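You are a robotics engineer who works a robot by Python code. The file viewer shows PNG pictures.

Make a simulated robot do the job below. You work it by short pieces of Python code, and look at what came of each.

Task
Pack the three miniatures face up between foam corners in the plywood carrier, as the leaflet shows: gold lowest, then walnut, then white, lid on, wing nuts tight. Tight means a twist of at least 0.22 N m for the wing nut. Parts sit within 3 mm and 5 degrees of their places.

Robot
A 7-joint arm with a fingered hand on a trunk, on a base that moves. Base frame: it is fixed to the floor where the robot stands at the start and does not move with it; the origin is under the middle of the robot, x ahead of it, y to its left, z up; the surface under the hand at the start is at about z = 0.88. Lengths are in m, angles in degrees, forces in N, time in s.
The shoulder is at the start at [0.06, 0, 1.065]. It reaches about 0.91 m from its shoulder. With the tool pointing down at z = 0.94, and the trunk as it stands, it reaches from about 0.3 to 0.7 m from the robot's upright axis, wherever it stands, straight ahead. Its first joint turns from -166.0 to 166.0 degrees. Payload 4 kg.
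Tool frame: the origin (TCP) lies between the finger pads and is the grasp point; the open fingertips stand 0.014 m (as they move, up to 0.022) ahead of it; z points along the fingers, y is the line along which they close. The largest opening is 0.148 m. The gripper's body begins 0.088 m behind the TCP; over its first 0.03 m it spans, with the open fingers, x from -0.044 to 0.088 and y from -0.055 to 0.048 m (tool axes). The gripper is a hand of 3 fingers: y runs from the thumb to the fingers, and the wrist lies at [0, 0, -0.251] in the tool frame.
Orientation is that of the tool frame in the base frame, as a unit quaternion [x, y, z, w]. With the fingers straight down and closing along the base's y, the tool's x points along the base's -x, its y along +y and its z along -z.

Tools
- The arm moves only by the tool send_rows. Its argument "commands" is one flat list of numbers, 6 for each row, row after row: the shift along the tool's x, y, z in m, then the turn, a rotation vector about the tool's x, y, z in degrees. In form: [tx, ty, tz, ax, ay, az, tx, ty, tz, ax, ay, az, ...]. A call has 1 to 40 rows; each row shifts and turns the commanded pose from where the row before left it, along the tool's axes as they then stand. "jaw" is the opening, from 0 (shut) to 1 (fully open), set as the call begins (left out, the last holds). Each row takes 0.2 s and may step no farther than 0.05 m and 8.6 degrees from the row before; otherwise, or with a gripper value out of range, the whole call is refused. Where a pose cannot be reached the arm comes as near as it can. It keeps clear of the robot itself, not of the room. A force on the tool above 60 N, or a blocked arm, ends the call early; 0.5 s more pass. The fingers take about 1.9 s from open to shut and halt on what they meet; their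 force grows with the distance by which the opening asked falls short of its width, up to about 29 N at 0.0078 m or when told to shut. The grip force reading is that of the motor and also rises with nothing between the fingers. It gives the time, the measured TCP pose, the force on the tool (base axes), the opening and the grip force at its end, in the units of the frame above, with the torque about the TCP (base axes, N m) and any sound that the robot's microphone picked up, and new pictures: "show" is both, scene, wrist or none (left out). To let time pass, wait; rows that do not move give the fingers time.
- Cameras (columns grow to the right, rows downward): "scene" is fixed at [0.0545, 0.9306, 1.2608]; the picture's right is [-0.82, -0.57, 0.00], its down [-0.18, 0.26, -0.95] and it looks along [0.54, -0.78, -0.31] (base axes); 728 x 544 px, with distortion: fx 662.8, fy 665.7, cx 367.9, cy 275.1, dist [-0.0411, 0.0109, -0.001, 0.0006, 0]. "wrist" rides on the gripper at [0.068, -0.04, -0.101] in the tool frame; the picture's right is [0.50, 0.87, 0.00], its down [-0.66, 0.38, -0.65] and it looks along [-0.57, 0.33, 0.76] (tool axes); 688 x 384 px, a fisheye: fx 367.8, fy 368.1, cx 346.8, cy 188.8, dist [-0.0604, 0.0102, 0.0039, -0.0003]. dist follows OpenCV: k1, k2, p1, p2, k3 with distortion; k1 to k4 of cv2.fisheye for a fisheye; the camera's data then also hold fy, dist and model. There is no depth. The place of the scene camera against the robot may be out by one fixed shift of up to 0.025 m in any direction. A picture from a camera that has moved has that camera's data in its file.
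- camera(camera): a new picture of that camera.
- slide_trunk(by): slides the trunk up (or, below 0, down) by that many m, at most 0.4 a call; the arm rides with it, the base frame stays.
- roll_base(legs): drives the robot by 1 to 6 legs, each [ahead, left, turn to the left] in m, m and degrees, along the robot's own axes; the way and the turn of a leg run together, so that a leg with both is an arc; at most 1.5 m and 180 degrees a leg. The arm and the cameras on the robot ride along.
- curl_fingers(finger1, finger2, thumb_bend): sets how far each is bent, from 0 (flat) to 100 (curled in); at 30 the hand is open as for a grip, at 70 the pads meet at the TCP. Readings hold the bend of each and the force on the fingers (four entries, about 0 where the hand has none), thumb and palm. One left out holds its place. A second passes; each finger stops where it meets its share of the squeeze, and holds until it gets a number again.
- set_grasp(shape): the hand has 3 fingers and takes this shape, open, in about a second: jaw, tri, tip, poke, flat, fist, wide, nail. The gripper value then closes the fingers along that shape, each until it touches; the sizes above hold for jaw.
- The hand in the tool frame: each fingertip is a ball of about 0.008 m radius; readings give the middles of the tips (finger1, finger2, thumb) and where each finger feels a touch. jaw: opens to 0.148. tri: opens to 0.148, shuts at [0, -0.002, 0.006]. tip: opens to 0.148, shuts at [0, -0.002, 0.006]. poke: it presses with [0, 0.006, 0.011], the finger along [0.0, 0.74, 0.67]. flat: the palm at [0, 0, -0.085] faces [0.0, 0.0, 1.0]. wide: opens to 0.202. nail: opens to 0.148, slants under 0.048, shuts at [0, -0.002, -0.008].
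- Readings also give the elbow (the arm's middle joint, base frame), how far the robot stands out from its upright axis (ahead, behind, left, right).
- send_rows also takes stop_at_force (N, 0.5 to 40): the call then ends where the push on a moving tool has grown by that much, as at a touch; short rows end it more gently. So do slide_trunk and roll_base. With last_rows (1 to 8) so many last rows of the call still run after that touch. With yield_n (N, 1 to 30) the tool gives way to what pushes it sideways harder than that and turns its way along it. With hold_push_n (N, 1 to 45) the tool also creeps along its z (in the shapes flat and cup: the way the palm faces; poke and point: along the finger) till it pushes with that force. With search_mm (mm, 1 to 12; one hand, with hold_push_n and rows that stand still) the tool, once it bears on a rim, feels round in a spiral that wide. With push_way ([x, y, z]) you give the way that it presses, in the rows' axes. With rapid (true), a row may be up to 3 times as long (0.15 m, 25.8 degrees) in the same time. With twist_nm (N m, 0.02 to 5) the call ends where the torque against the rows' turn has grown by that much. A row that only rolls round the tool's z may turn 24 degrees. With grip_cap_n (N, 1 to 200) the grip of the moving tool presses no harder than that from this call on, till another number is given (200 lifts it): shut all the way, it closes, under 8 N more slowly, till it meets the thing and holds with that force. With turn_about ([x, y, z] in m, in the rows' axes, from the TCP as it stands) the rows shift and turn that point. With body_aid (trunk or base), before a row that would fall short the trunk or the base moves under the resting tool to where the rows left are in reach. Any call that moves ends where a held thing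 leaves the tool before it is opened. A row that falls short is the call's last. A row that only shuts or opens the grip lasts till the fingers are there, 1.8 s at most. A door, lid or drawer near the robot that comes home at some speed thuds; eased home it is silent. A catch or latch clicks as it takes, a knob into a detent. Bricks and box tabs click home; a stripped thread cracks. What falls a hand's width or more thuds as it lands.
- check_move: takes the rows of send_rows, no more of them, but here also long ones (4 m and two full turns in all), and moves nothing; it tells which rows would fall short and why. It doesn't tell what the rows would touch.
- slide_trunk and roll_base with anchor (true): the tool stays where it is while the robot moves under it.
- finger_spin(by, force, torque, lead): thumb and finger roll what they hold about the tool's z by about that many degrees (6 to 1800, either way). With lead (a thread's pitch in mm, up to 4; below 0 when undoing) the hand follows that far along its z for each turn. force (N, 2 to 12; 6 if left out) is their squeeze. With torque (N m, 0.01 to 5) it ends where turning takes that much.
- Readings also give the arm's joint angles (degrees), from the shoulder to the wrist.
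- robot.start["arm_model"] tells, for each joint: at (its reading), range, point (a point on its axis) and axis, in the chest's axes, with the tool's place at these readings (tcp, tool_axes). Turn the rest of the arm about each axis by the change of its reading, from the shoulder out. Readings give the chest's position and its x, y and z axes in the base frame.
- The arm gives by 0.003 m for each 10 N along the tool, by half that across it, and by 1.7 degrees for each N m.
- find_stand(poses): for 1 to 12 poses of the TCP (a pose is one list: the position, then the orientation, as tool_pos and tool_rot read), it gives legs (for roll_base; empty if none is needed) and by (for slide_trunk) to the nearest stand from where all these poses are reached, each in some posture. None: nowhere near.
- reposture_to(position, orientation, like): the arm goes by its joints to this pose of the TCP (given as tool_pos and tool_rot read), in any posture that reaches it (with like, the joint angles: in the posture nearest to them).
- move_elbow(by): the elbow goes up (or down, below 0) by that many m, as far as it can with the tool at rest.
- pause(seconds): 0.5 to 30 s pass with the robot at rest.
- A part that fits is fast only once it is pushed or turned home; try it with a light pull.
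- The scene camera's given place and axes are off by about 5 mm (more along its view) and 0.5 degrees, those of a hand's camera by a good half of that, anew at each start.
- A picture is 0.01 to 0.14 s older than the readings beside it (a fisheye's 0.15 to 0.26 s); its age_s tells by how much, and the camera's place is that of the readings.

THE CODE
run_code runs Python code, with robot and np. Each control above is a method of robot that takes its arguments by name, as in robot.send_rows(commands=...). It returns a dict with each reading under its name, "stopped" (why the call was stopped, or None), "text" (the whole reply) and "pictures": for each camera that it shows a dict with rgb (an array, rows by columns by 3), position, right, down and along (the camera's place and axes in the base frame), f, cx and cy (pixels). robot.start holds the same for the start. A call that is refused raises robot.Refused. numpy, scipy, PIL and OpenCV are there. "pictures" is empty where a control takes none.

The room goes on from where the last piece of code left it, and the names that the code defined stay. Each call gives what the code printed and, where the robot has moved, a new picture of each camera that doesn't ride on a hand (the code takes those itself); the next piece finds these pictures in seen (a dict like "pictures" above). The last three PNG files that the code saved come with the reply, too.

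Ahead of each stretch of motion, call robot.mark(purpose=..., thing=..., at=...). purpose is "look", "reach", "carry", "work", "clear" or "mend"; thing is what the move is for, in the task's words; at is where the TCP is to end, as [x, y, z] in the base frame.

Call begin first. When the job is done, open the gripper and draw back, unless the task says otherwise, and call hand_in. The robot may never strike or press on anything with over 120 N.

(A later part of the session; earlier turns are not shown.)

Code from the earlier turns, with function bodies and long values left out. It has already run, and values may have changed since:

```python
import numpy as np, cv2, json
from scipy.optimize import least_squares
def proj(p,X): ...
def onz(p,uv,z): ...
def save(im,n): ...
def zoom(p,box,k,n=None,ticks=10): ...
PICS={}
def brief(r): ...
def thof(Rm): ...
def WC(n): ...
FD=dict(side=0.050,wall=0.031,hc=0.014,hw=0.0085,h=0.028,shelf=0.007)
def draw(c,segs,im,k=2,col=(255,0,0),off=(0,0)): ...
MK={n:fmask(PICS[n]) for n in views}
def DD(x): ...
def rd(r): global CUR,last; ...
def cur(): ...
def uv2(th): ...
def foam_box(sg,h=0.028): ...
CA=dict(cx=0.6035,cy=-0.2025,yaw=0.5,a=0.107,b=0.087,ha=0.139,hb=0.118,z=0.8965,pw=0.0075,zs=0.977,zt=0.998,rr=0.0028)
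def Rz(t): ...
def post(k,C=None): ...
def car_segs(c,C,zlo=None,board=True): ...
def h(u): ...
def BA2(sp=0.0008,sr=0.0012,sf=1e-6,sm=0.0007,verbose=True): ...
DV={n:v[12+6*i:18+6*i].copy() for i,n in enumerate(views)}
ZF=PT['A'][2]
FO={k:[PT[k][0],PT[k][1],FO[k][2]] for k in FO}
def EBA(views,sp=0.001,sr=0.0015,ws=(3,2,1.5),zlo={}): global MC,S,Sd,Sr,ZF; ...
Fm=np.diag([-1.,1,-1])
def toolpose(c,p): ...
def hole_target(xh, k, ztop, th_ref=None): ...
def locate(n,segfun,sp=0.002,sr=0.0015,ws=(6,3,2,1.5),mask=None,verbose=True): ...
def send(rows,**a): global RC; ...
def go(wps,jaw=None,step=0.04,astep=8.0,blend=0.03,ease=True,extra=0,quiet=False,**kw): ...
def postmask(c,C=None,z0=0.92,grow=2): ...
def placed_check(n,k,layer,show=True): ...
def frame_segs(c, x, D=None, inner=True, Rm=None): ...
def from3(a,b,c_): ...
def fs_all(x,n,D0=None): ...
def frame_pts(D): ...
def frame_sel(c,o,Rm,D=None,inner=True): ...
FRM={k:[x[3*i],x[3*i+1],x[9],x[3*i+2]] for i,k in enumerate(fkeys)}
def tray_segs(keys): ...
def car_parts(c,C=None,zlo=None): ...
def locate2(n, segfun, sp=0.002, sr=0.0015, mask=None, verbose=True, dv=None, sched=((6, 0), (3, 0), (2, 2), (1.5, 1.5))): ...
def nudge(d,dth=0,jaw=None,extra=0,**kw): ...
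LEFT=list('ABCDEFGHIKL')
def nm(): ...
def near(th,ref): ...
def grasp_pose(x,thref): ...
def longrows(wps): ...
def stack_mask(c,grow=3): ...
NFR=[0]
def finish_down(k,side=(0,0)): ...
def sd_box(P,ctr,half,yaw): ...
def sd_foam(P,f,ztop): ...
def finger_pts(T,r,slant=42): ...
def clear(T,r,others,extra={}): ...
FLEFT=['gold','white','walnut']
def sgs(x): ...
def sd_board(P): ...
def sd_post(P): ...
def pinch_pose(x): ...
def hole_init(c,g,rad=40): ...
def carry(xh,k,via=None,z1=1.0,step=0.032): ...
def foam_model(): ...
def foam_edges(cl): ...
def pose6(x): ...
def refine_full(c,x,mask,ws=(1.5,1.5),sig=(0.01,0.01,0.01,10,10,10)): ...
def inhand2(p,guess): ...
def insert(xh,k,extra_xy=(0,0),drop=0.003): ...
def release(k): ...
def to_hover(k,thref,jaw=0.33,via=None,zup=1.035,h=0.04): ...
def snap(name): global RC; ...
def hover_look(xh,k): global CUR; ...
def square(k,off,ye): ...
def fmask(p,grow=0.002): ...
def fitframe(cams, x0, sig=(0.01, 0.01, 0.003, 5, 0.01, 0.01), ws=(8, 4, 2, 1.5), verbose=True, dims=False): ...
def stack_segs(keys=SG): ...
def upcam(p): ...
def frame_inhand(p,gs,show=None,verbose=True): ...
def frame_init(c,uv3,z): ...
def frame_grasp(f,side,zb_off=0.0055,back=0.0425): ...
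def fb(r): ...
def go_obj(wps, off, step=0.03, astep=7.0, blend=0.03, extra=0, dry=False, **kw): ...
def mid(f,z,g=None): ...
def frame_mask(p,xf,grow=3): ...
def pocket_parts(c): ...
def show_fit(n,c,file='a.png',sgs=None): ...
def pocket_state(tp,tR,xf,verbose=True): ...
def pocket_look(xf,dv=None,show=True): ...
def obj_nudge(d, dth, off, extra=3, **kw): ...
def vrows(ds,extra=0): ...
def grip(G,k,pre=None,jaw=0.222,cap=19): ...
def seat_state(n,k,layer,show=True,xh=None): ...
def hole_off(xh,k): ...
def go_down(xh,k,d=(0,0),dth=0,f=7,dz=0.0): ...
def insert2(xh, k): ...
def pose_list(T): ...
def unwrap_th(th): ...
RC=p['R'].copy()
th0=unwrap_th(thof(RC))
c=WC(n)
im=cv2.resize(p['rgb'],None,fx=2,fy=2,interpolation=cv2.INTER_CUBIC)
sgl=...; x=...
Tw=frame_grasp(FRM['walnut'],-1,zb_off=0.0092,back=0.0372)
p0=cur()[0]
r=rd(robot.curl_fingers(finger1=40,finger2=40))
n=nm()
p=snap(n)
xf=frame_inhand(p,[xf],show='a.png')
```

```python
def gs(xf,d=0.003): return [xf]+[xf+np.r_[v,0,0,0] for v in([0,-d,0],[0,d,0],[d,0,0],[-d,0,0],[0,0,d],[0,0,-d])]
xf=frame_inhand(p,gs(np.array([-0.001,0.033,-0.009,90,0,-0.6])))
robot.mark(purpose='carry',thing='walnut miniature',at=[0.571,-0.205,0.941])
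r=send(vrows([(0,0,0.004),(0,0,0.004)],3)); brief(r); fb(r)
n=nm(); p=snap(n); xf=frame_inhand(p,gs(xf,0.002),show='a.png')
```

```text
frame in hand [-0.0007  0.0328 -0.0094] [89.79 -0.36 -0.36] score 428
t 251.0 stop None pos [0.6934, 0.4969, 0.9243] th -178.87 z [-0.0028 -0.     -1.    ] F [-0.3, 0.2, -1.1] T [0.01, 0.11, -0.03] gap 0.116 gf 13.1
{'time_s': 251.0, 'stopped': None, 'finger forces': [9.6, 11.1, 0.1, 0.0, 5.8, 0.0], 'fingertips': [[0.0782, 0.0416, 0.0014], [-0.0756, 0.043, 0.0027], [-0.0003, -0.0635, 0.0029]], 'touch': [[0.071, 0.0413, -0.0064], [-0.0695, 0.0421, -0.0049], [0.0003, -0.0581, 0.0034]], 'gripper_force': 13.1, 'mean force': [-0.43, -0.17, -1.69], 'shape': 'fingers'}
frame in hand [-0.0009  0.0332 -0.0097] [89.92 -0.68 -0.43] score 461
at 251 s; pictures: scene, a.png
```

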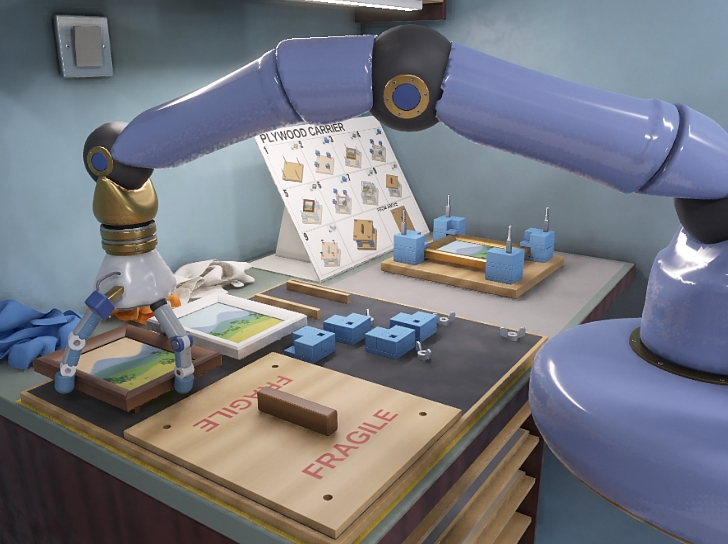

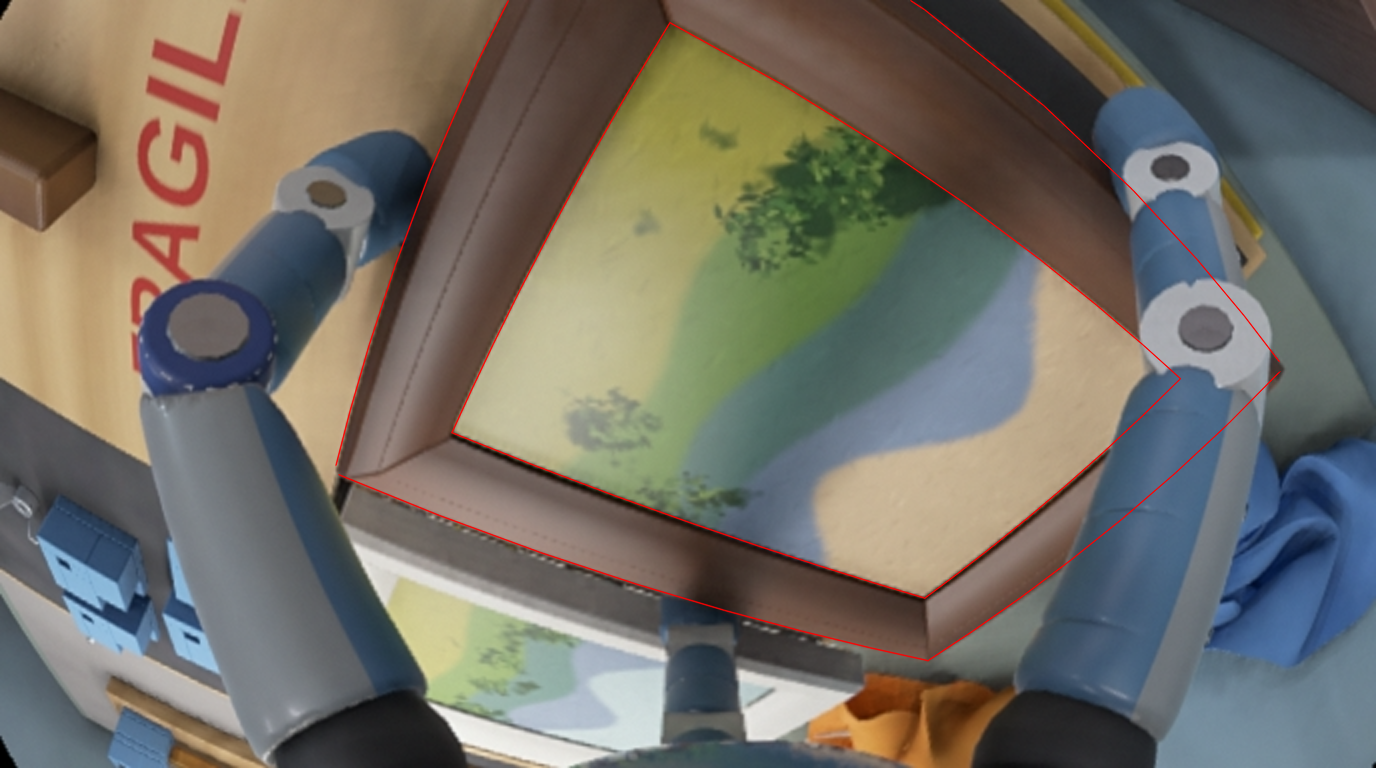

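```python
c0=cur()[0]+RC@Fm@xf[:3]; th0=unwrap_th(thof(RC)); thT=CA['yaw']-(xf[3]-90)-180; print(c0,th0,thT)
cT=np.array([CA['cx'],CA['cy'],0])
W=[mid(0,0.955),mid(0.55,1.02),mid(1,1.012)]
r=go_obj(W,xf,step=0.034,blend=0.025,extra=3); fb(r)
xf,ol,ye,n=pocket_look(xf)
```

```text
[0.72484644 0.49968888 0.91387164] -178.66587474012573 -180.43409263663875
t 256.5 stop None pos [0.572, -0.2042, 1.0208] th 179.51 z [ 0.0042 -0.0014 -1.    ] F [-0.7, 0.5, -1.8] T [0.0, 0.06, 0.02] gap 0.1158 gf 12.8
{'time_s': 256.5, 'stopped': None, 'finger forces': [9.6, 10.7, 0.0, 0.1, 4.9, 0.1], 'fingertips': [[0.0782, 0.0416, 0.0014], [-0.0758, 0.0418, 0.003], [0.0007, -0.0617, 0.0031]], 'touch': [[0.071, 0.0419, -0.0043], [-0.0685, 0.0418, -0.0053], [-0.0007, -0.0558, 0.0034]], 'gripper_force': 12.8, 'mean force': [0.1, -0.43, -2.01], 'shape': 'fingers'}
frame in hand [-0.0009  0.0338 -0.0102] [89.96 -0.81 -0.81] score 425
loc w90 [ 1.94 -1.64  0.51] [ 0.32  0.06 -0.01] sd [0.95 0.37 0.48] n 100 17 med 0.12 0.13
centre off mm [2.23 0.35] z 1.0099 yaw err -0.00 normal [0.0141 0.0097 0.9999]
  corner [1. 1.] gap mm [-1.32  0.41] z 1.0079
  corner [ 1. -1.] gap mm [-1.34  1.1 ] z 1.0093
  corner [-1. -1.] gap mm [3.13 1.1 ] z 1.0118
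  corner [-1.  1.] gap mm [3.11 0.41] z 1.0104
at 257 s; pictures: scene, a.png
```

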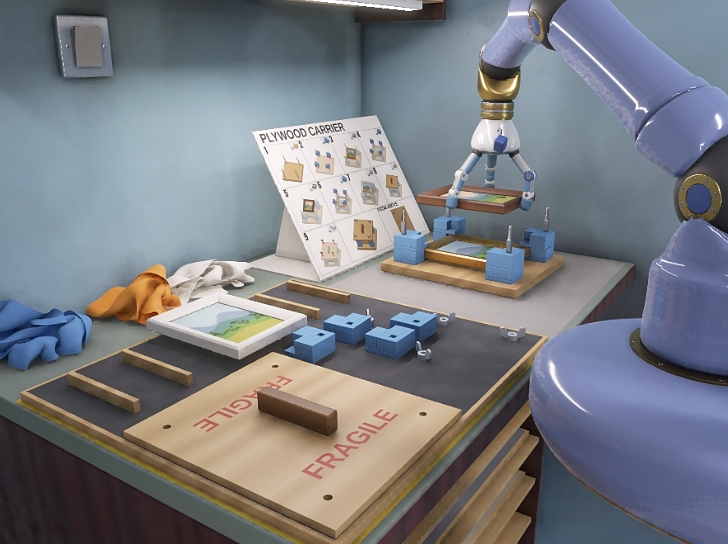

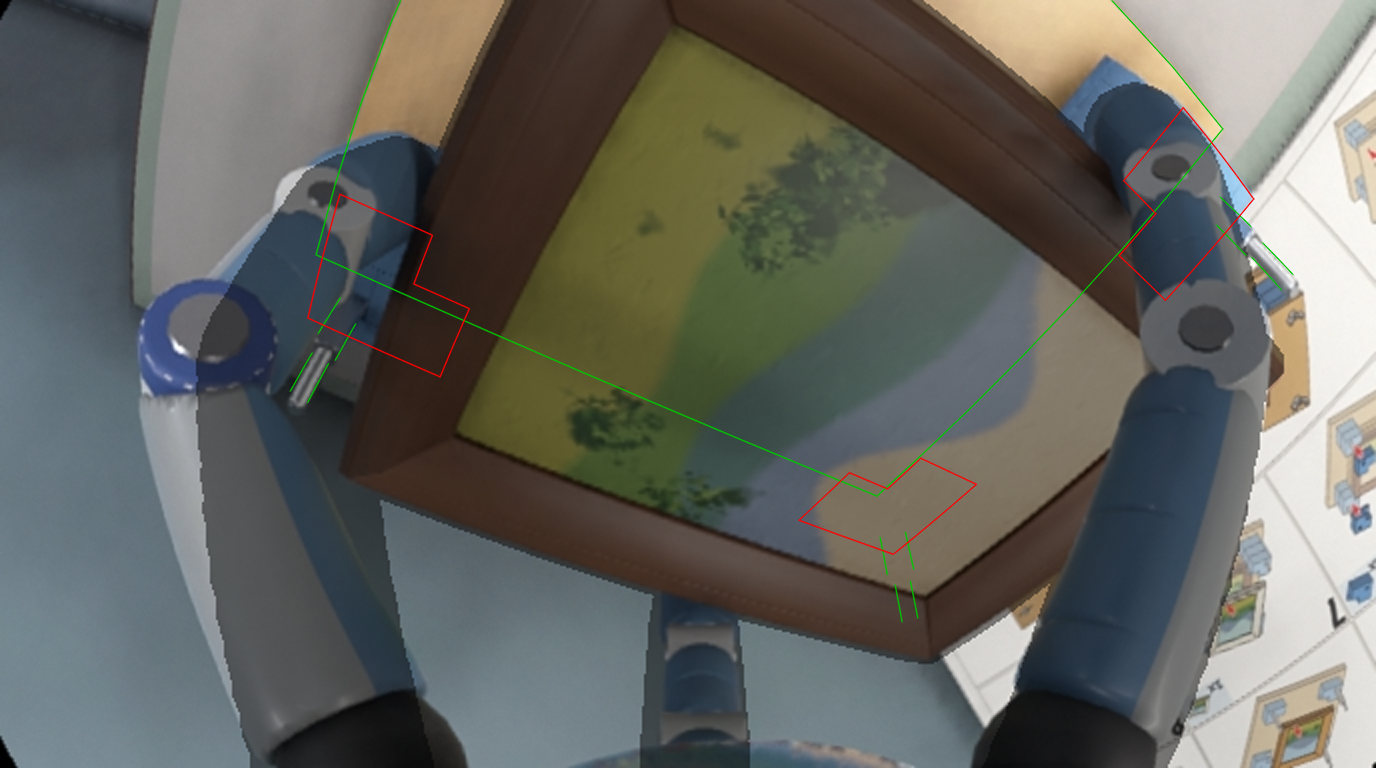

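```python
THUMBPOLY=np.array([(440,150),(400,125),(345,132),(272,172),(212,272),(148,292),(132,350),(137,420),(197,625),(272,768),(474,768),(434,688),(284,390),(290,360),(352,298),(360,262),(420,238)])
def hand_mask(p,poly=None):
    q=dict(p); q['tips']=p['tips'][:2]; m=fmask(q,grow=0.001); cv2.fillPoly(m,[((THUMBPOLY if poly is None else poly)/2).round().astype(np.int32)],1); return m
def pocket_look(xf,dv=None,show=True,n=None):
    if n is None: n=nm(); p=snap(n)
    p=PICS[n]; xf=frame_inhand(p,gs(xf,0.002)); MK[n]=hand_mask(p)|frame_mask(p,xf,grow=2)
    c=locate2(n,pocket_parts,sp=0.003,sr=0.004,dv=dv,sched=((8,0),(4,0),(3,3),(2,2),(1.5,1.5)))
    if show: show_fit(n,c)
    tp,tR=toolpose(c,p); ol,ye=pocket_state(tp,tR,xf); return xf,ol,ye,n
xf,ol,ye,n=pocket_look(xf,DV[n].copy(),n=n,show=False)
dz=CA['z']+2*FD['h']+0.008-ol[2]
r=send(vrows([(-ol[0]*0.5,-ol[1]*0.5,dz*0.3),(-ol[0]*0.5,-ol[1]*0.5,dz*0.35),(0,0,dz*0.25),(0,0,dz*0.1)],3)); brief(r)
xf,ol,ye,n=pocket_look(xf,DV[n].copy())
```

```text
frame in hand [-0.0009  0.0338 -0.0102] [89.96 -0.81 -0.81] score 425
loc w90 [ 0.46 -1.46 -0.06] [ 0.29 -0.26 -0.05] sd [0.4  0.31 0.14] n 101 34 med 0.10 0.13
centre off mm [1.33 0.39] z 1.0098 yaw err -0.05 normal [0.0086 0.0103 0.9999]
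  corner [1. 1.] gap mm [-0.49  0.44] z 1.0083
  corner [ 1. -1.] gap mm [-0.39  1.07] z 1.0097
  corner [-1. -1.] gap mm [2.17 1.22] z 1.0112
  corner [-1.  1.] gap mm [2.27 0.29] z 1.0098
t 258.0 stop None pos [0.5709, -0.2073, 0.9695] th 179.51 z [ 0.0042 -0.0014 -1.    ] F [0.4, 0.0, -2.9] T [0.02, 0.07, 0.0] gap 0.1158 gf 13.1
frame in hand [-0.001   0.0339 -0.0104] [90.   -0.72 -0.67] score 434
loc w91 [ 2.22 -0.07  0.24] [ 0.09  0.19 -0.2 ] sd [0.26 0.2  0.09] n 157 41 med 0.09 0.36
centre off mm [ 0.8  -2.01] z 0.9584 yaw err -0.10 normal [0.0155 0.0105 0.9998]
  corner [1. 1.] gap mm [-0.01  2.92] z 0.9562
  corner [ 1. -1.] gap mm [ 0.21 -1.41] z 0.9577
  corner [-1. -1.] gap mm [ 1.58 -1.1 ] z 0.9605
  corner [-1.  1.] gap mm [1.81 2.6 ] z 0.9590
at 258 s; pictures: scene, a.png
```

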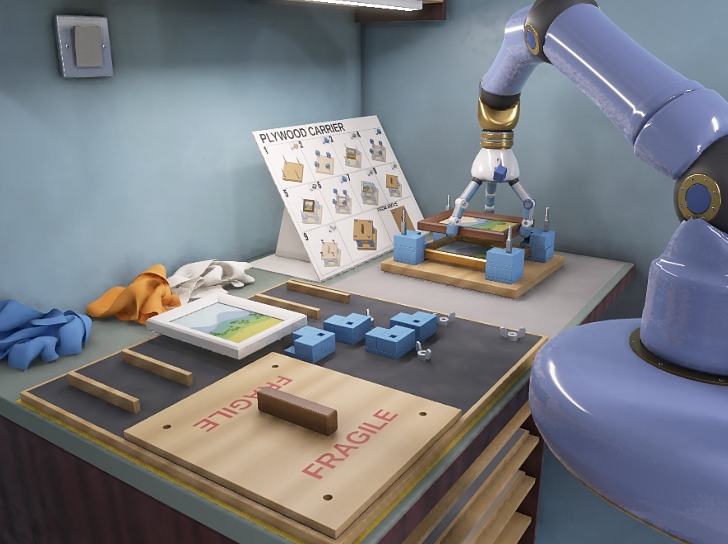

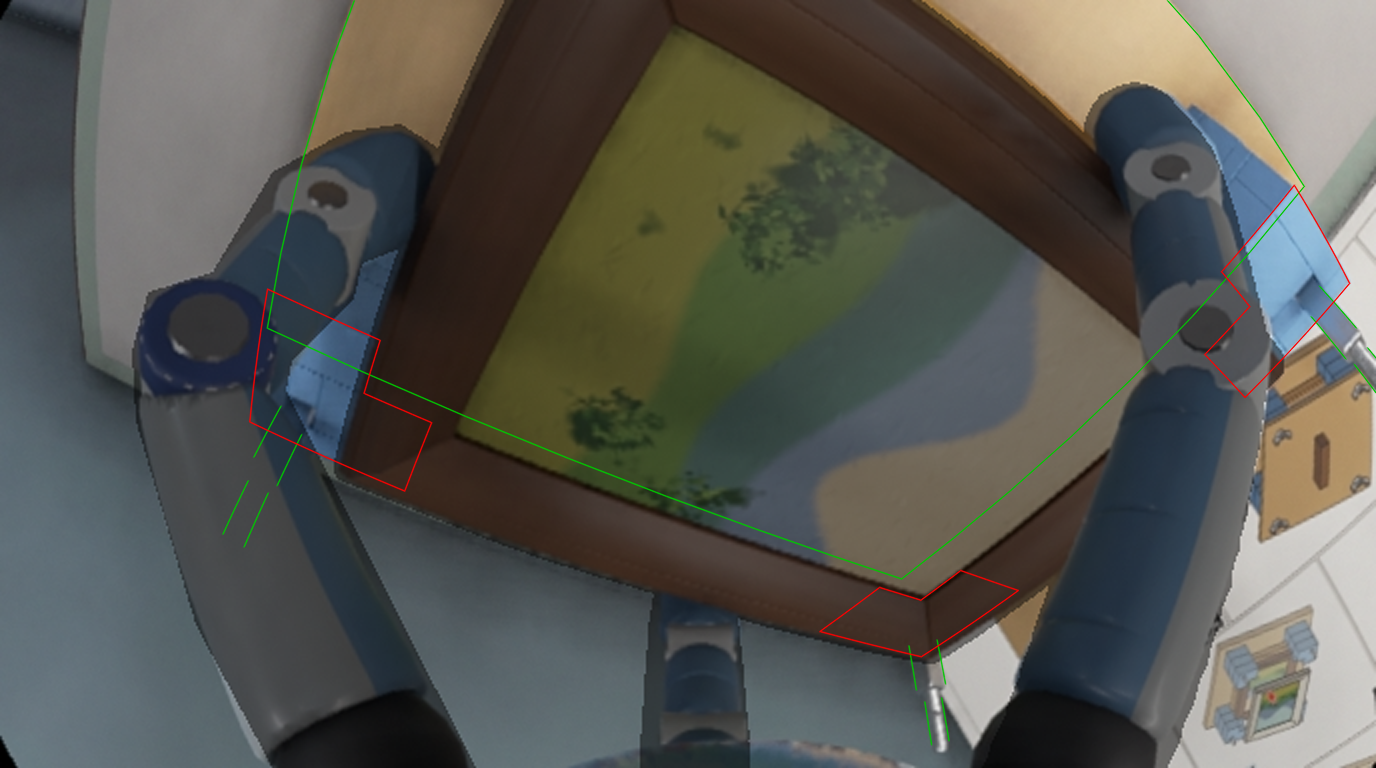

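```python
r=obj_nudge([-ol[0]+0.0002,-ol[1],-0.003],0,xf); brief(r)
xf,ol,ye,n=pocket_look(xf,DV[n].copy())
```

```text
t 258.9 stop None pos [0.5684, -0.2056, 0.9664] th 179.51 z [ 0.0042 -0.0014 -1.    ] F [0.6, 0.5, -1.9] T [0.0, 0.08, 0.01] gap 0.1158 gf 12.7
frame in hand [-0.001   0.0339 -0.0103] [89.99 -0.76 -0.58] score 427
loc w92 [ 2.3   0.3  -0.47] [ 0.05  0.06 -0.17] sd [0.2  0.19 0.08] n 169 42 med 0.10 0.47
centre off mm [-0.46 -0.41] z 0.9556 yaw err -0.10 normal [0.0137 0.01   0.9999]
  corner [1. 1.] gap mm [1.24 1.32] z 0.9537
  corner [ 1. -1.] gap mm [1.47 0.19] z 0.9551
  corner [-1. -1.] gap mm [0.32 0.51] z 0.9575
  corner [-1.  1.] gap mm [0.56 1.  ] z 0.9561
at 259 s; pictures: scene, a.png
```

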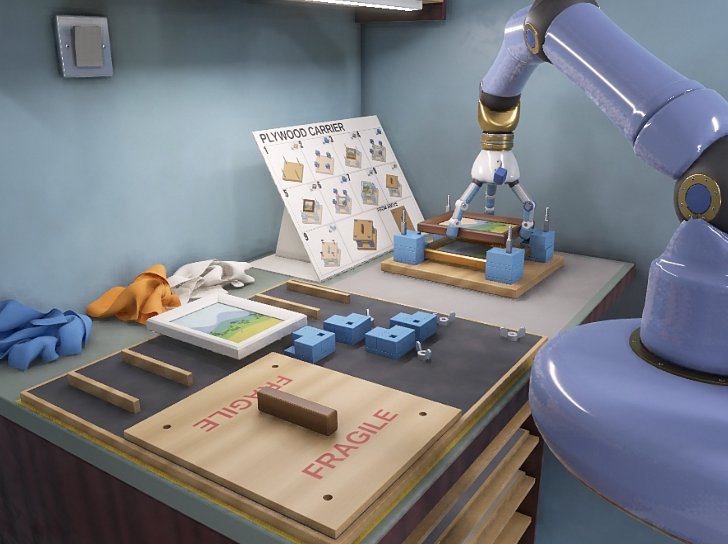

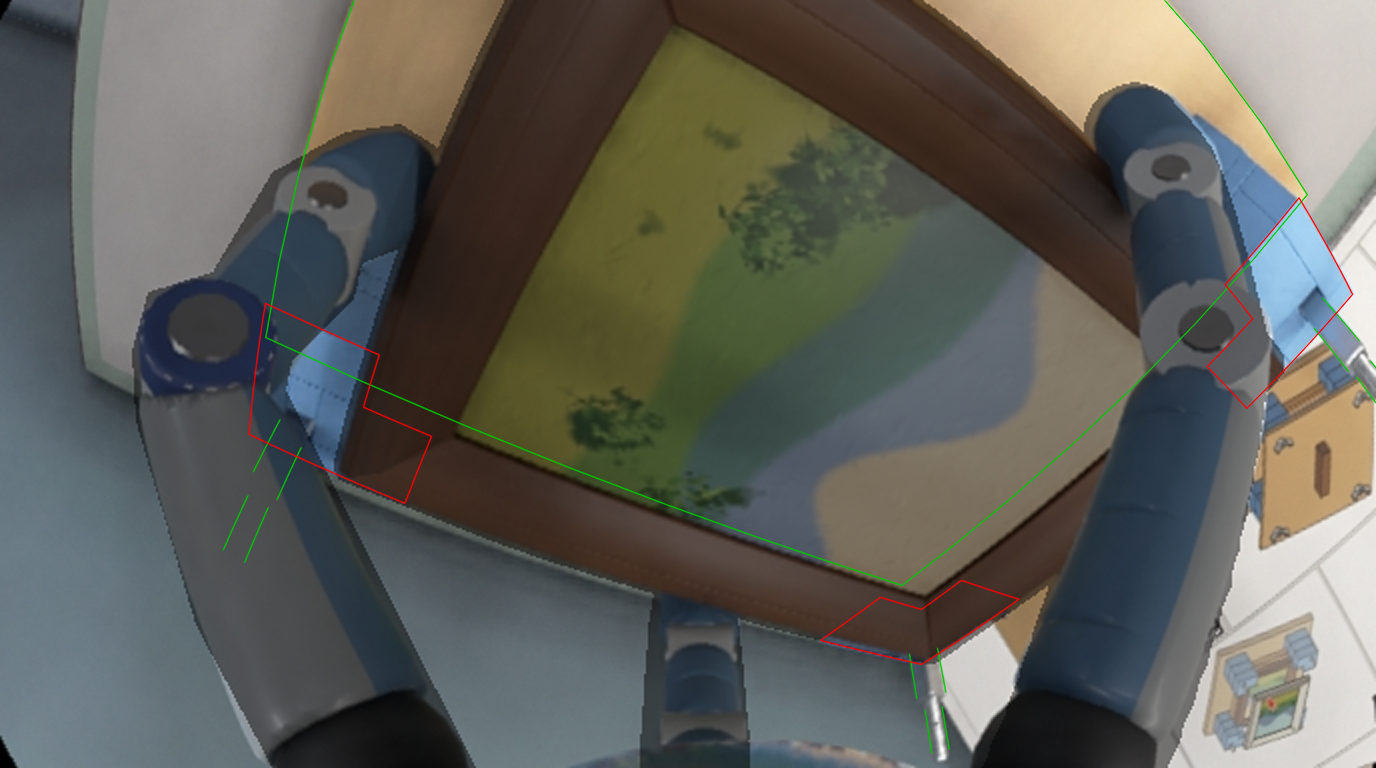

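```python
r=send(vrows([(0.0005,0.0004,-0.002)]+[(0,0,-0.004)]*6+[(0,0,-0.002)],3),stop_at_force=4); brief(r); fb(r)
xf,ol,ye,n=pocket_look(xf,DV[n].copy())
```

```text
t 261.3 stop stopped in row 9: the force on the tool changed by as much as was asked; the commanded pose now lies on the row's line, as far along as the tool got pos [0.572, -0.2034, 0.943] th 179.51 z [ 0.0071 -0.0043 -1.    ] F [-1.1, -0.1, -0.3] T [-0.04, -0.03, 0.0] gap 0.1158 gf 12.8
{'time_s': 261.3, 'stopped': "stopped in row 9: the force on the tool changed by as much as was asked; the commanded pose now lies on the row's line, as far along as the tool got", 'finger forces': [9.5, 10.4, 0.0, 0.0, 4.8, 0.1], 'fingertips': [[0.0782, 0.0416, 0.0014], [-0.0758, 0.0418, 0.003], [0.0007, -0.0617, 0.0031]], 'touch': [[0.0705, 0.0419, -0.0059], [-0.0699, 0.0406, -0.0047], [-0.0007, -0.057, 0.0024]], 'gripper_force': 12.8, 'mean force': None, 'shape': 'fingers'}
frame in hand [-0.0012  0.034  -0.01  ] [89.89 -0.5  -0.65] score 432
loc w93 [ 0.87 -1.74 -1.43] [-0.1   0.   -0.01] sd [0.14 0.16 0.05] n 314 19 med 0.13 0.43
centre off mm [1.03 0.22] z 0.9313 yaw err -0.13 normal [0.0017 0.0165 0.9999]
  corner [1. 1.] gap mm [-0.3   0.75] z 0.9300
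  corner [ 1. -1.] gap mm [0.02 0.77] z 0.9323
  corner [-1. -1.] gap mm [1.75 1.19] z 0.9326
  corner [-1.  1.] gap mm [2.08 0.33] z 0.9303
at 261 s; pictures: scene, a.png
```

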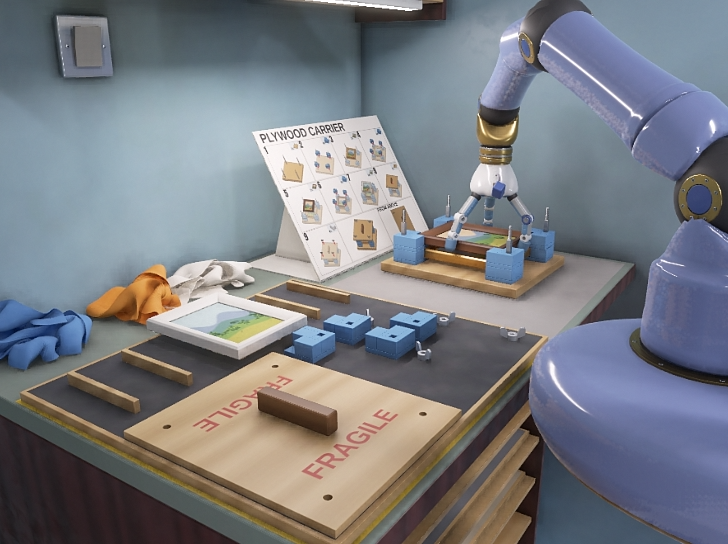

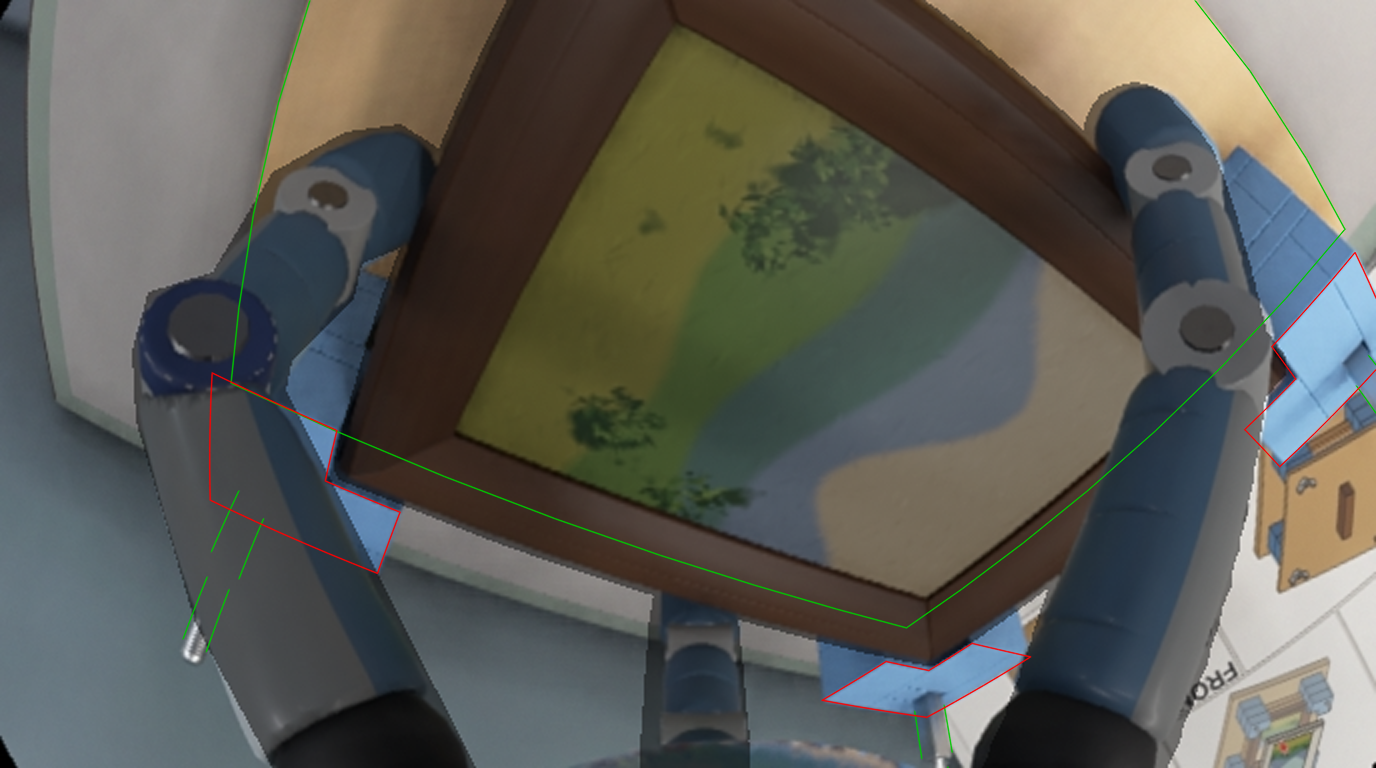

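```python
robot.mark(purpose='clear',thing='walnut miniature',at=[0.572,-0.2034,1.04])
r=rd(robot.curl_fingers(finger1=19,finger2=19,thumb_bend=34)); fb(r)
FLEFT.remove('walnut'); NFR[0]=2
FRM['white']=[0.7335,0.3285,0.9045,1.3]
for k in LEFT:
    for r_ in (0.032,0.030):
        print(k,r_,clear(grasp_pose([*FO[k][:2],ZF,FO[k][2]],-44),r_,[q for q in LEFT if q!=k]))
```

```text
{'time_s': 262.5, 'stopped': None, 'finger forces': [0.0, 0.0, 0.0, 0.1, 0.1, 0.0], 'fingertips': [[0.0821, 0.0475, -0.0009], [-0.0834, 0.047, -0.0011], [0.0006, -0.0722, 0.0061]], 'touch': None, 'gripper_force': 0.2, 'mean force': [-0.02, 0.07, -0.2], 'shape': 'fingers'}
E 0.032 {'F': [33.5, -10.4, 47.4]}
E 0.03 {'F': [32.5, -9.2, 45.8]}
F 0.032 {}
F 0.03 {}
H 0.032 {'F': [0.4, 43.0, 61.2], 'I': [49.6, -2.6, 57.1]}
H 0.03 {'F': [1.4, 42.4, 59.7], 'I': [48.4, -1.2, 55.8]}
I 0.032 {'H': [-2.5, 46.2, 57.4], 'white': [25.7, 67.5, 4.5]}
I 0.03 {'H': [-1.1, 45.6, 56.0]}
at 262 s; pictures: scene
```

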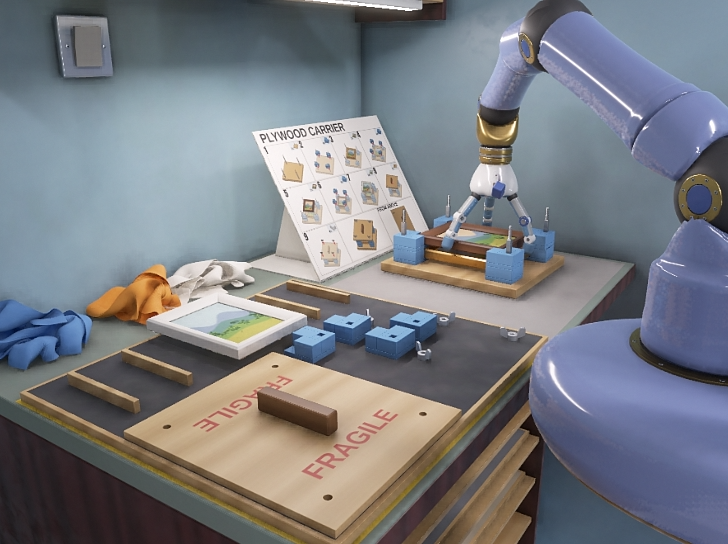

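```python
p0=cur()[0]; th0=unwrap_th(thof(RC))
r=go([(p0[0],p0[1],1.025,th0)],step=0.04)
n=nm(); p=snap(n); print(n); save(cv2.resize(p['rgb'],None,fx=2,fy=2,interpolation=cv2.INTER_CUBIC),'a.png')
G=to_hover('F',-44,jaw=0.32,zup=1.02); print(G)
```

```text
t 263.8 stop None pos [0.5698, -0.2062, 1.0255] th 179.51 z [ 0.0071 -0.0043 -1.    ] F [0.1, -0.3, 0.0] T [0.0, -0.03, 0.03] gap 0.1307 gf 0.0
w94
t 268.2 stop None pos [0.5172, 0.2353, 0.9538] th -43.84 z [ 0.0011  0.0026 -1.    ] F [-0.7, -0.4, 0.4] T [-0.01, -0.02, -0.03] gap 0.0478 gf 0.1
foam [0.5072 0.2388 0.9138] [-43.86   0.    -0.  ] n 146 med 0.14
map [  0.5085   0.2377 -43.8815] w95 move [ -4.4  -1.3 -38.8]
[  0.51277542   0.23413853   0.91384581 -43.86115379]
at 268 s; pictures: scene, a.png, b.png
```

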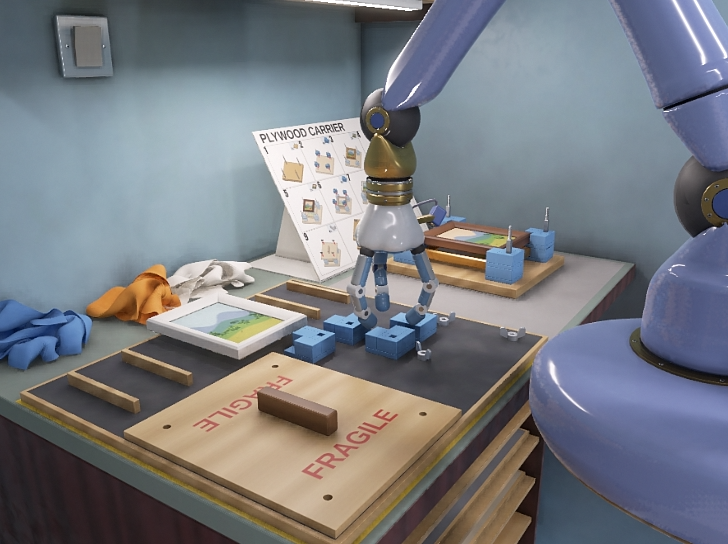

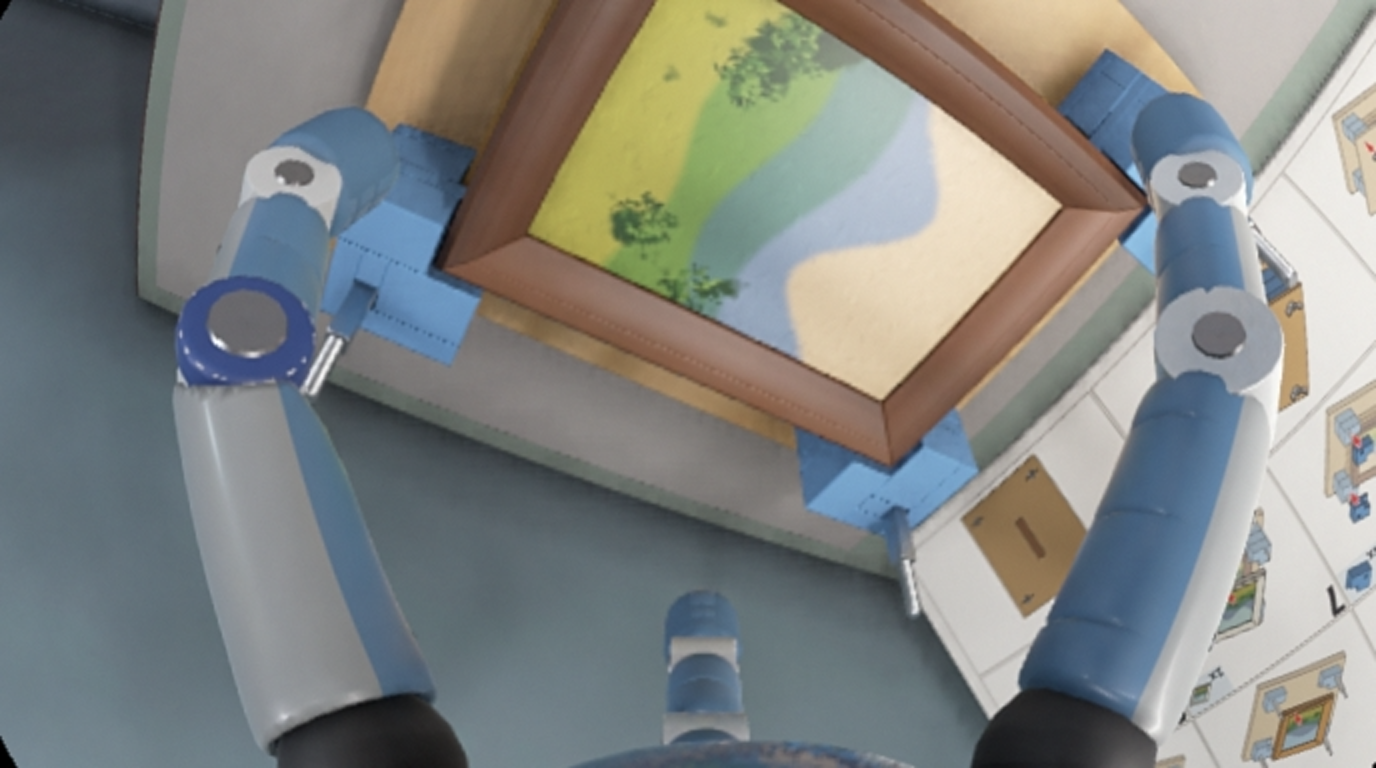

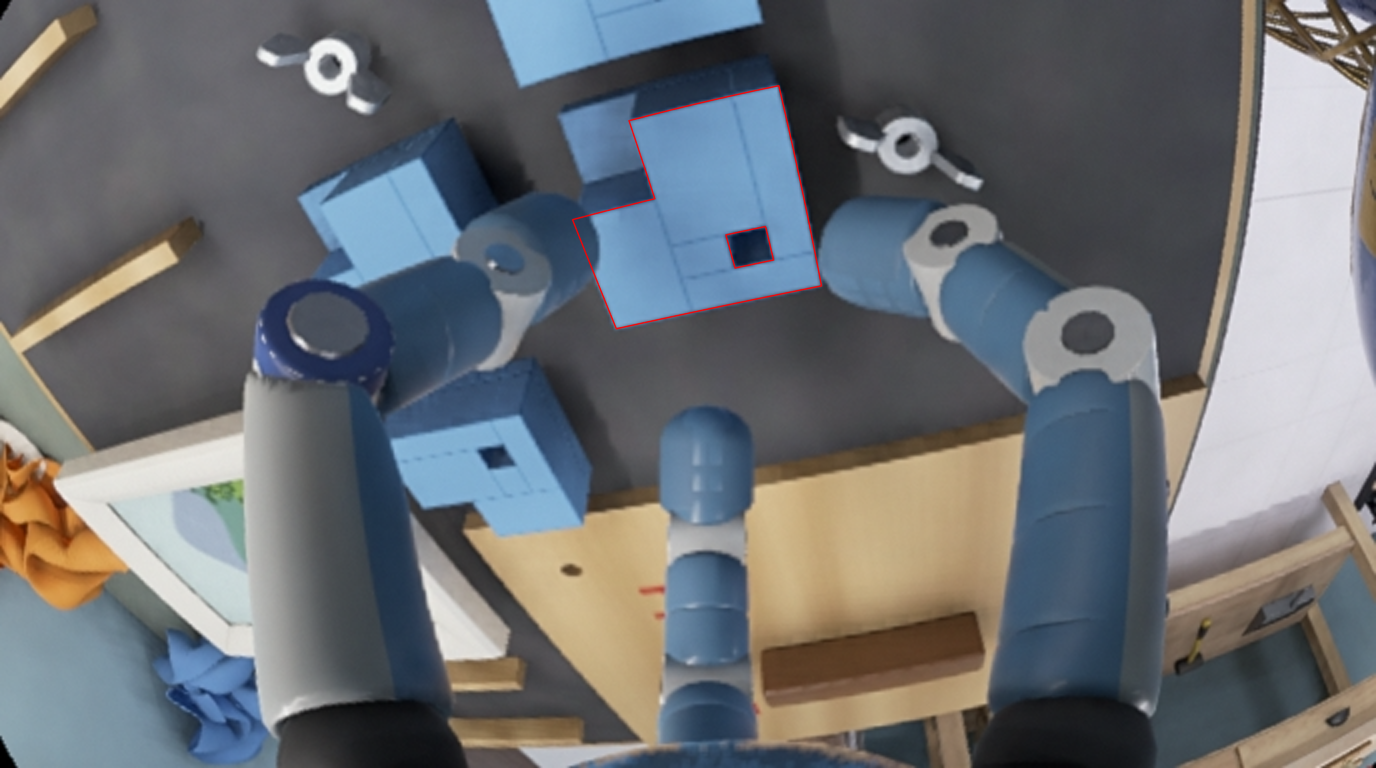

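```python
a=zoom(PICS['w95'],(410,40,500,110),10); b=zoom(PICS['w95'],(120,0,210,70),10); c_=zoom(PICS['w79'],(160,0,250,70),10); d_=zoom(PICS['w63'],(410,30,500,100),10)
save(np.vstack([np.hstack([a,b]),np.hstack([c_,d_])]),'a.png')
for nn in ['w95','w79','w63']: print(nn,WC(nn)['position'].round(4))
```

```text
w95 [0.499  0.1547 1.0565]
w79 [0.4302 0.0863 1.0549]
w63 [0.465  0.1729 1.0589]
at 268 s; pictures: a.png
```

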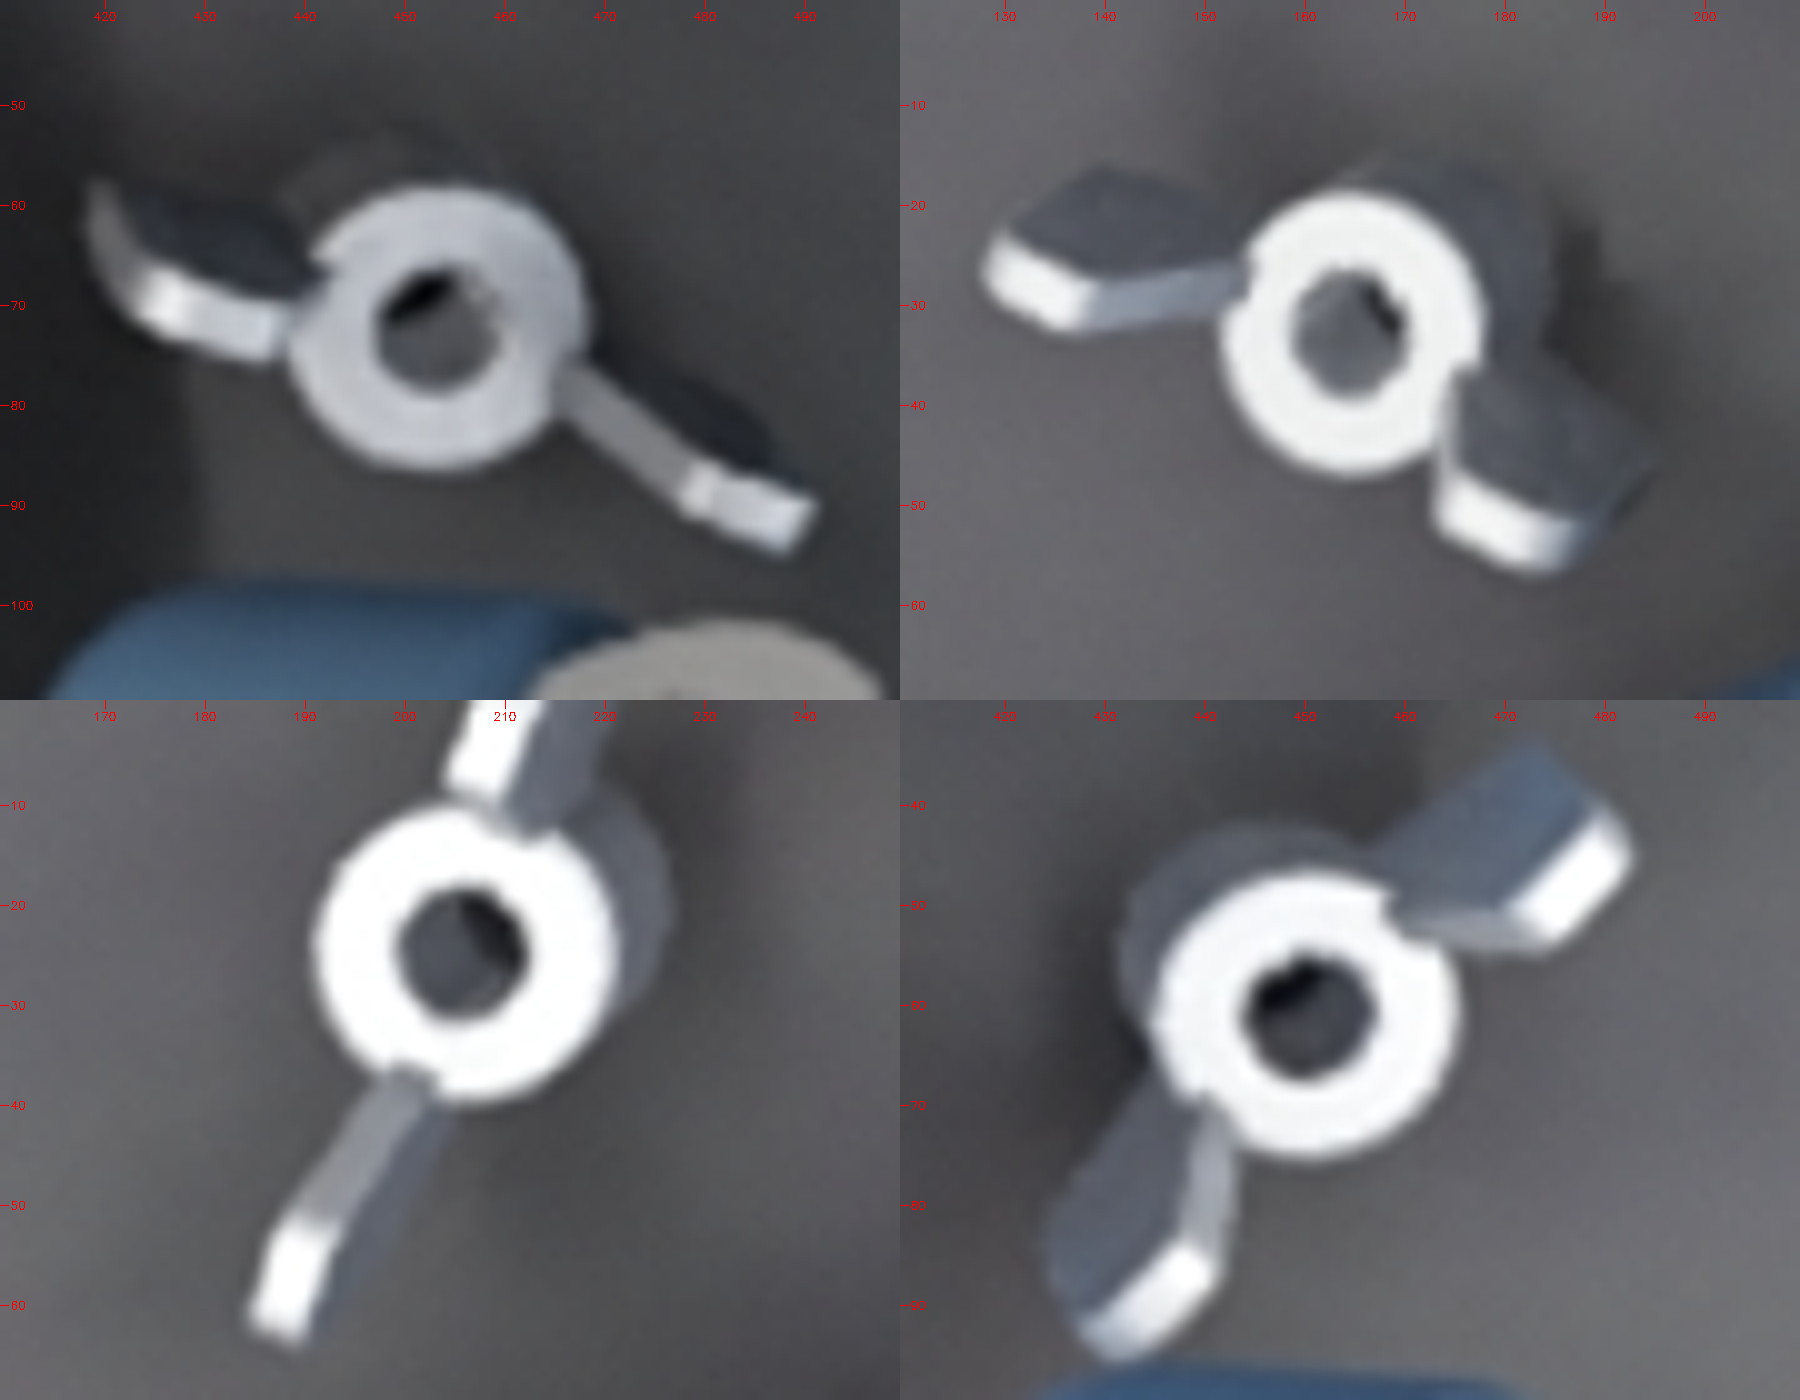

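```python
OBS=[('w95','N1','hub',0,(453.3,72.3)),('w95','N1','ti',1,(436.5,73)),('w95','N1','to',1,(424,69)),('w95','N1','lo',1,(419.5,58.5)),('w95','N1','ti',-1,(479,88.5)),('w95','N1','to',-1,(489.5,92)),
('w95','N2','hub',0,(164.7,32.8)),('w95','N2','to',1,(129.5,25.7)),('w95','N2','ti',1,(138,30)),('w95','N2','lo',1,(138.5,18.5)),('w95','N2','ti',-1,(174.5,50)),('w95','N2','to',-1,(185,54)),('w95','N2','lo',-1,(193.5,47.5)),
('w79','N3','hub',0,(205.8,24.8)),('w79','N3','ti',1,(190.7,52.3)),('w79','N3','to',1,(187.3,63)),('w79','N3','ti',-1,(207,8.5)),
('w63','N3b','hub',0,(450.4,61.1)),('w63','N3b','ti',1,(472.5,52)),('w63','N3b','to',1,(481,43)),('w63','N3b','lo',1,(474.5,35)),('w63','N3b','ti',-1,(439.5,85.7)),('w63','N3b','to',-1,(430.5,93.5)),('w63','N3b','lo',-1,(425.5,85.5))]
ids=['N1','N2','N3','N3b']
def npt(g,q,kind,s):
    zh,dz,r1,r2,r3,z3=g; e=uv2(q[2]); r_,z_={'hub':(0,0),'ti':(r1,dz),'to':(r2,dz),'lo':(r3,z3)}[kind]
    return np.array([q[0],q[1],zh+z_])+s*r_*e
def f_(v):
    g=v[:6]; Q=dict(zip(ids,v[6:].reshape(4,3)))
    return np.r_[np.concatenate([proj(WC(n_),npt(g,Q[i],kd,s)[None])[0]-u for n_,i,kd,s,u in OBS]),(Q['N3'][:2]-Q['N3b'][:2])/0.002,(g[0]-0.896)/0.002]
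o=least_squares(f_,np.r_[0.896,0.01,0.011,0.016,0.018,0.002,0.467,0.228,-27,0.595,0.17,-50,0.502,0.105,42,0.502,0.105,42],x_scale=np.r_[np.ones(6)*1e-3,np.tile([1e-3,1e-3,1],4)])
print(o.x[:6].round(4)); print(o.x[6:].reshape(4,3).round(4)); print(np.abs(o.fun).max(), np.std(o.fun))
NG=o.x[:6].copy(); NUT=dict(zip(ids,o.x[6:].reshape(4,3).copy()))
c=WC('w63'); P=onz(c,np.array([[435,61.1],[465.5,61.1],[443.7,61.1],[457.2,61.1]]),NG[0]); print('hub dia',np.linalg.norm(P[0]-P[1]),'hole',np.linalg.norm(P[2]-P[3]))
c=WC('w79'); P=onz(c,np.array([[185.3,57],[190.8,58.8]]),NG[0]+NG[1]); print('wing t',np.linalg.norm(P[0]-P[1]))
```

```text
[ 0.8968  0.0098  0.0113  0.0172  0.0178 -0.001 ]
[[  0.4653   0.2284 -29.9021]
 [  0.5941   0.1713 -49.0093]
 [  0.502    0.1067  47.0739]
 [  0.5018   0.1053  41.665 ]]
1.1097763300283816 0.3752947941810713
hub dia 0.015384851506033208 hole 0.006807977537788187
wing t 0.0029265796518656672
at 268 s; pictures: none, as the robot has not moved
```

```python
def sd_nut(P,q,zh=None):
    zh=zh or NG[0]; o=np.array([q[0],q[1],zh]); D=P-o
    hub=np.hypot(np.maximum(np.hypot(D[...,0],D[...,1])-0.0076,0),np.maximum(np.abs(D[...,2]+0.0047)-0.0047,0))
    ws=[sd_box(P,o+s*0.0135*uv2(q[2])+[0,0,0.004],np.array([0.0043,0.0015,0.0058]),q[2]) for s in(1,-1)]
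    return np.min([hub]+ws,0)
def sd_walls(P,f,ztop):
    s,wl,hc,H=FD['side'],FD['wall'],FD['hc'],FD['h']; yaw=f[2]-45; o=np.array([f[0],f[1],ztop])
    B=[((s/2-hc,wl/2-hc,-H/2),(s/2,wl/2,H/2)),((wl/2-hc,s/2-hc,-H/2),(wl/2,s/2,H/2))]
    return np.min([sd_box(P,o+Rz(yaw)@np.array(a),np.array(b),yaw) for a,b in B],0)
def sweep_pts(T,r): 
    P=finger_pts(T,r); return np.concatenate([P+[0,0,dz] for dz in(0,0.004,0.008,0.012)],1)
def search_grasp(f,obst,rs=(0.030,0.031,0.032,0.033),dths=range(-14,15,2),top=8,pen=0.00005):
    G0=grasp_pose([f[0],f[1],ZF,f[2]],f[2]); res=[]
    for r_ in rs:
        for dth in dths:
            for dx in np.arange(-0.007,0.0071,0.001):
                for dy in np.arange(-0.007,0.0071,0.001):
                    T=G0+[dx,dy,0,dth]; P=sweep_pts(T,r_)
                    own=sd_walls(P,f,ZF).min(1)-0.009; ob=min(fn(P).min() for fn in obst)-0.009
                    res.append((min(own.min(),ob)-pen*abs(dth),r_,dth,dx,dy,own,ob))
    res.sort(key=lambda t:-t[0])
    for t in res[:top]: print('r %.3f dth %d d %.0f %.0f own'%(t[1],t[2],t[3]*1e3,t[4]*1e3),(t[5]*1e3).round(1),'obst %.1f'%(t[6]*1e3))
    return G0,res
fF=[0.5072,0.2388,-43.86]; sh=np.array([-0.0013,0.0011,0])
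P=sweep_pts(G,0.032); print((sd_walls(P,fF,ZF).min(1)-0.009)*1e3,(sd_nut(P,NUT['N1']).min(1)-0.009)*1e3)
G0,res=search_grasp(fF,[lambda P:sd_nut(P,NUT['N1']),lambda P:sd_foam(P,np.array(FO['E'])+sh,ZF),lambda P:sd_foam(P,np.array(FO['H'])+sh,ZF)],dths=range(-20,9,2))
```

```text
[2.27839083 2.98815273 1.1755478 ] [-4.63454537 50.08327683 46.10171857]
r 0.033 dth -10 d 3 2 own [1.2 3.9 1.3] obst 1.3
r 0.033 dth -10 d 3 3 own [1.2 4.9 1.3] obst 2.1
r 0.033 dth -10 d 3 4 own [1.1 5.9 1.3] obst 2.9
r 0.033 dth -8 d 3 3 own [1.  5.4 2. ] obst 1.2
r 0.033 dth -8 d 3 4 own [1.  6.4 1. ] obst 2.0
r 0.033 dth -8 d 2 4 own [2.  6.4 1. ] obst 1.5
r 0.033 dth -8 d 2 3 own [2.  5.4 1.2] obst 0.8
r 0.032 dth -8 d 2 3 own [1.  4.5 0.6] obst 1.3
at 268 s; pictures: none, as the robot has not moved
```

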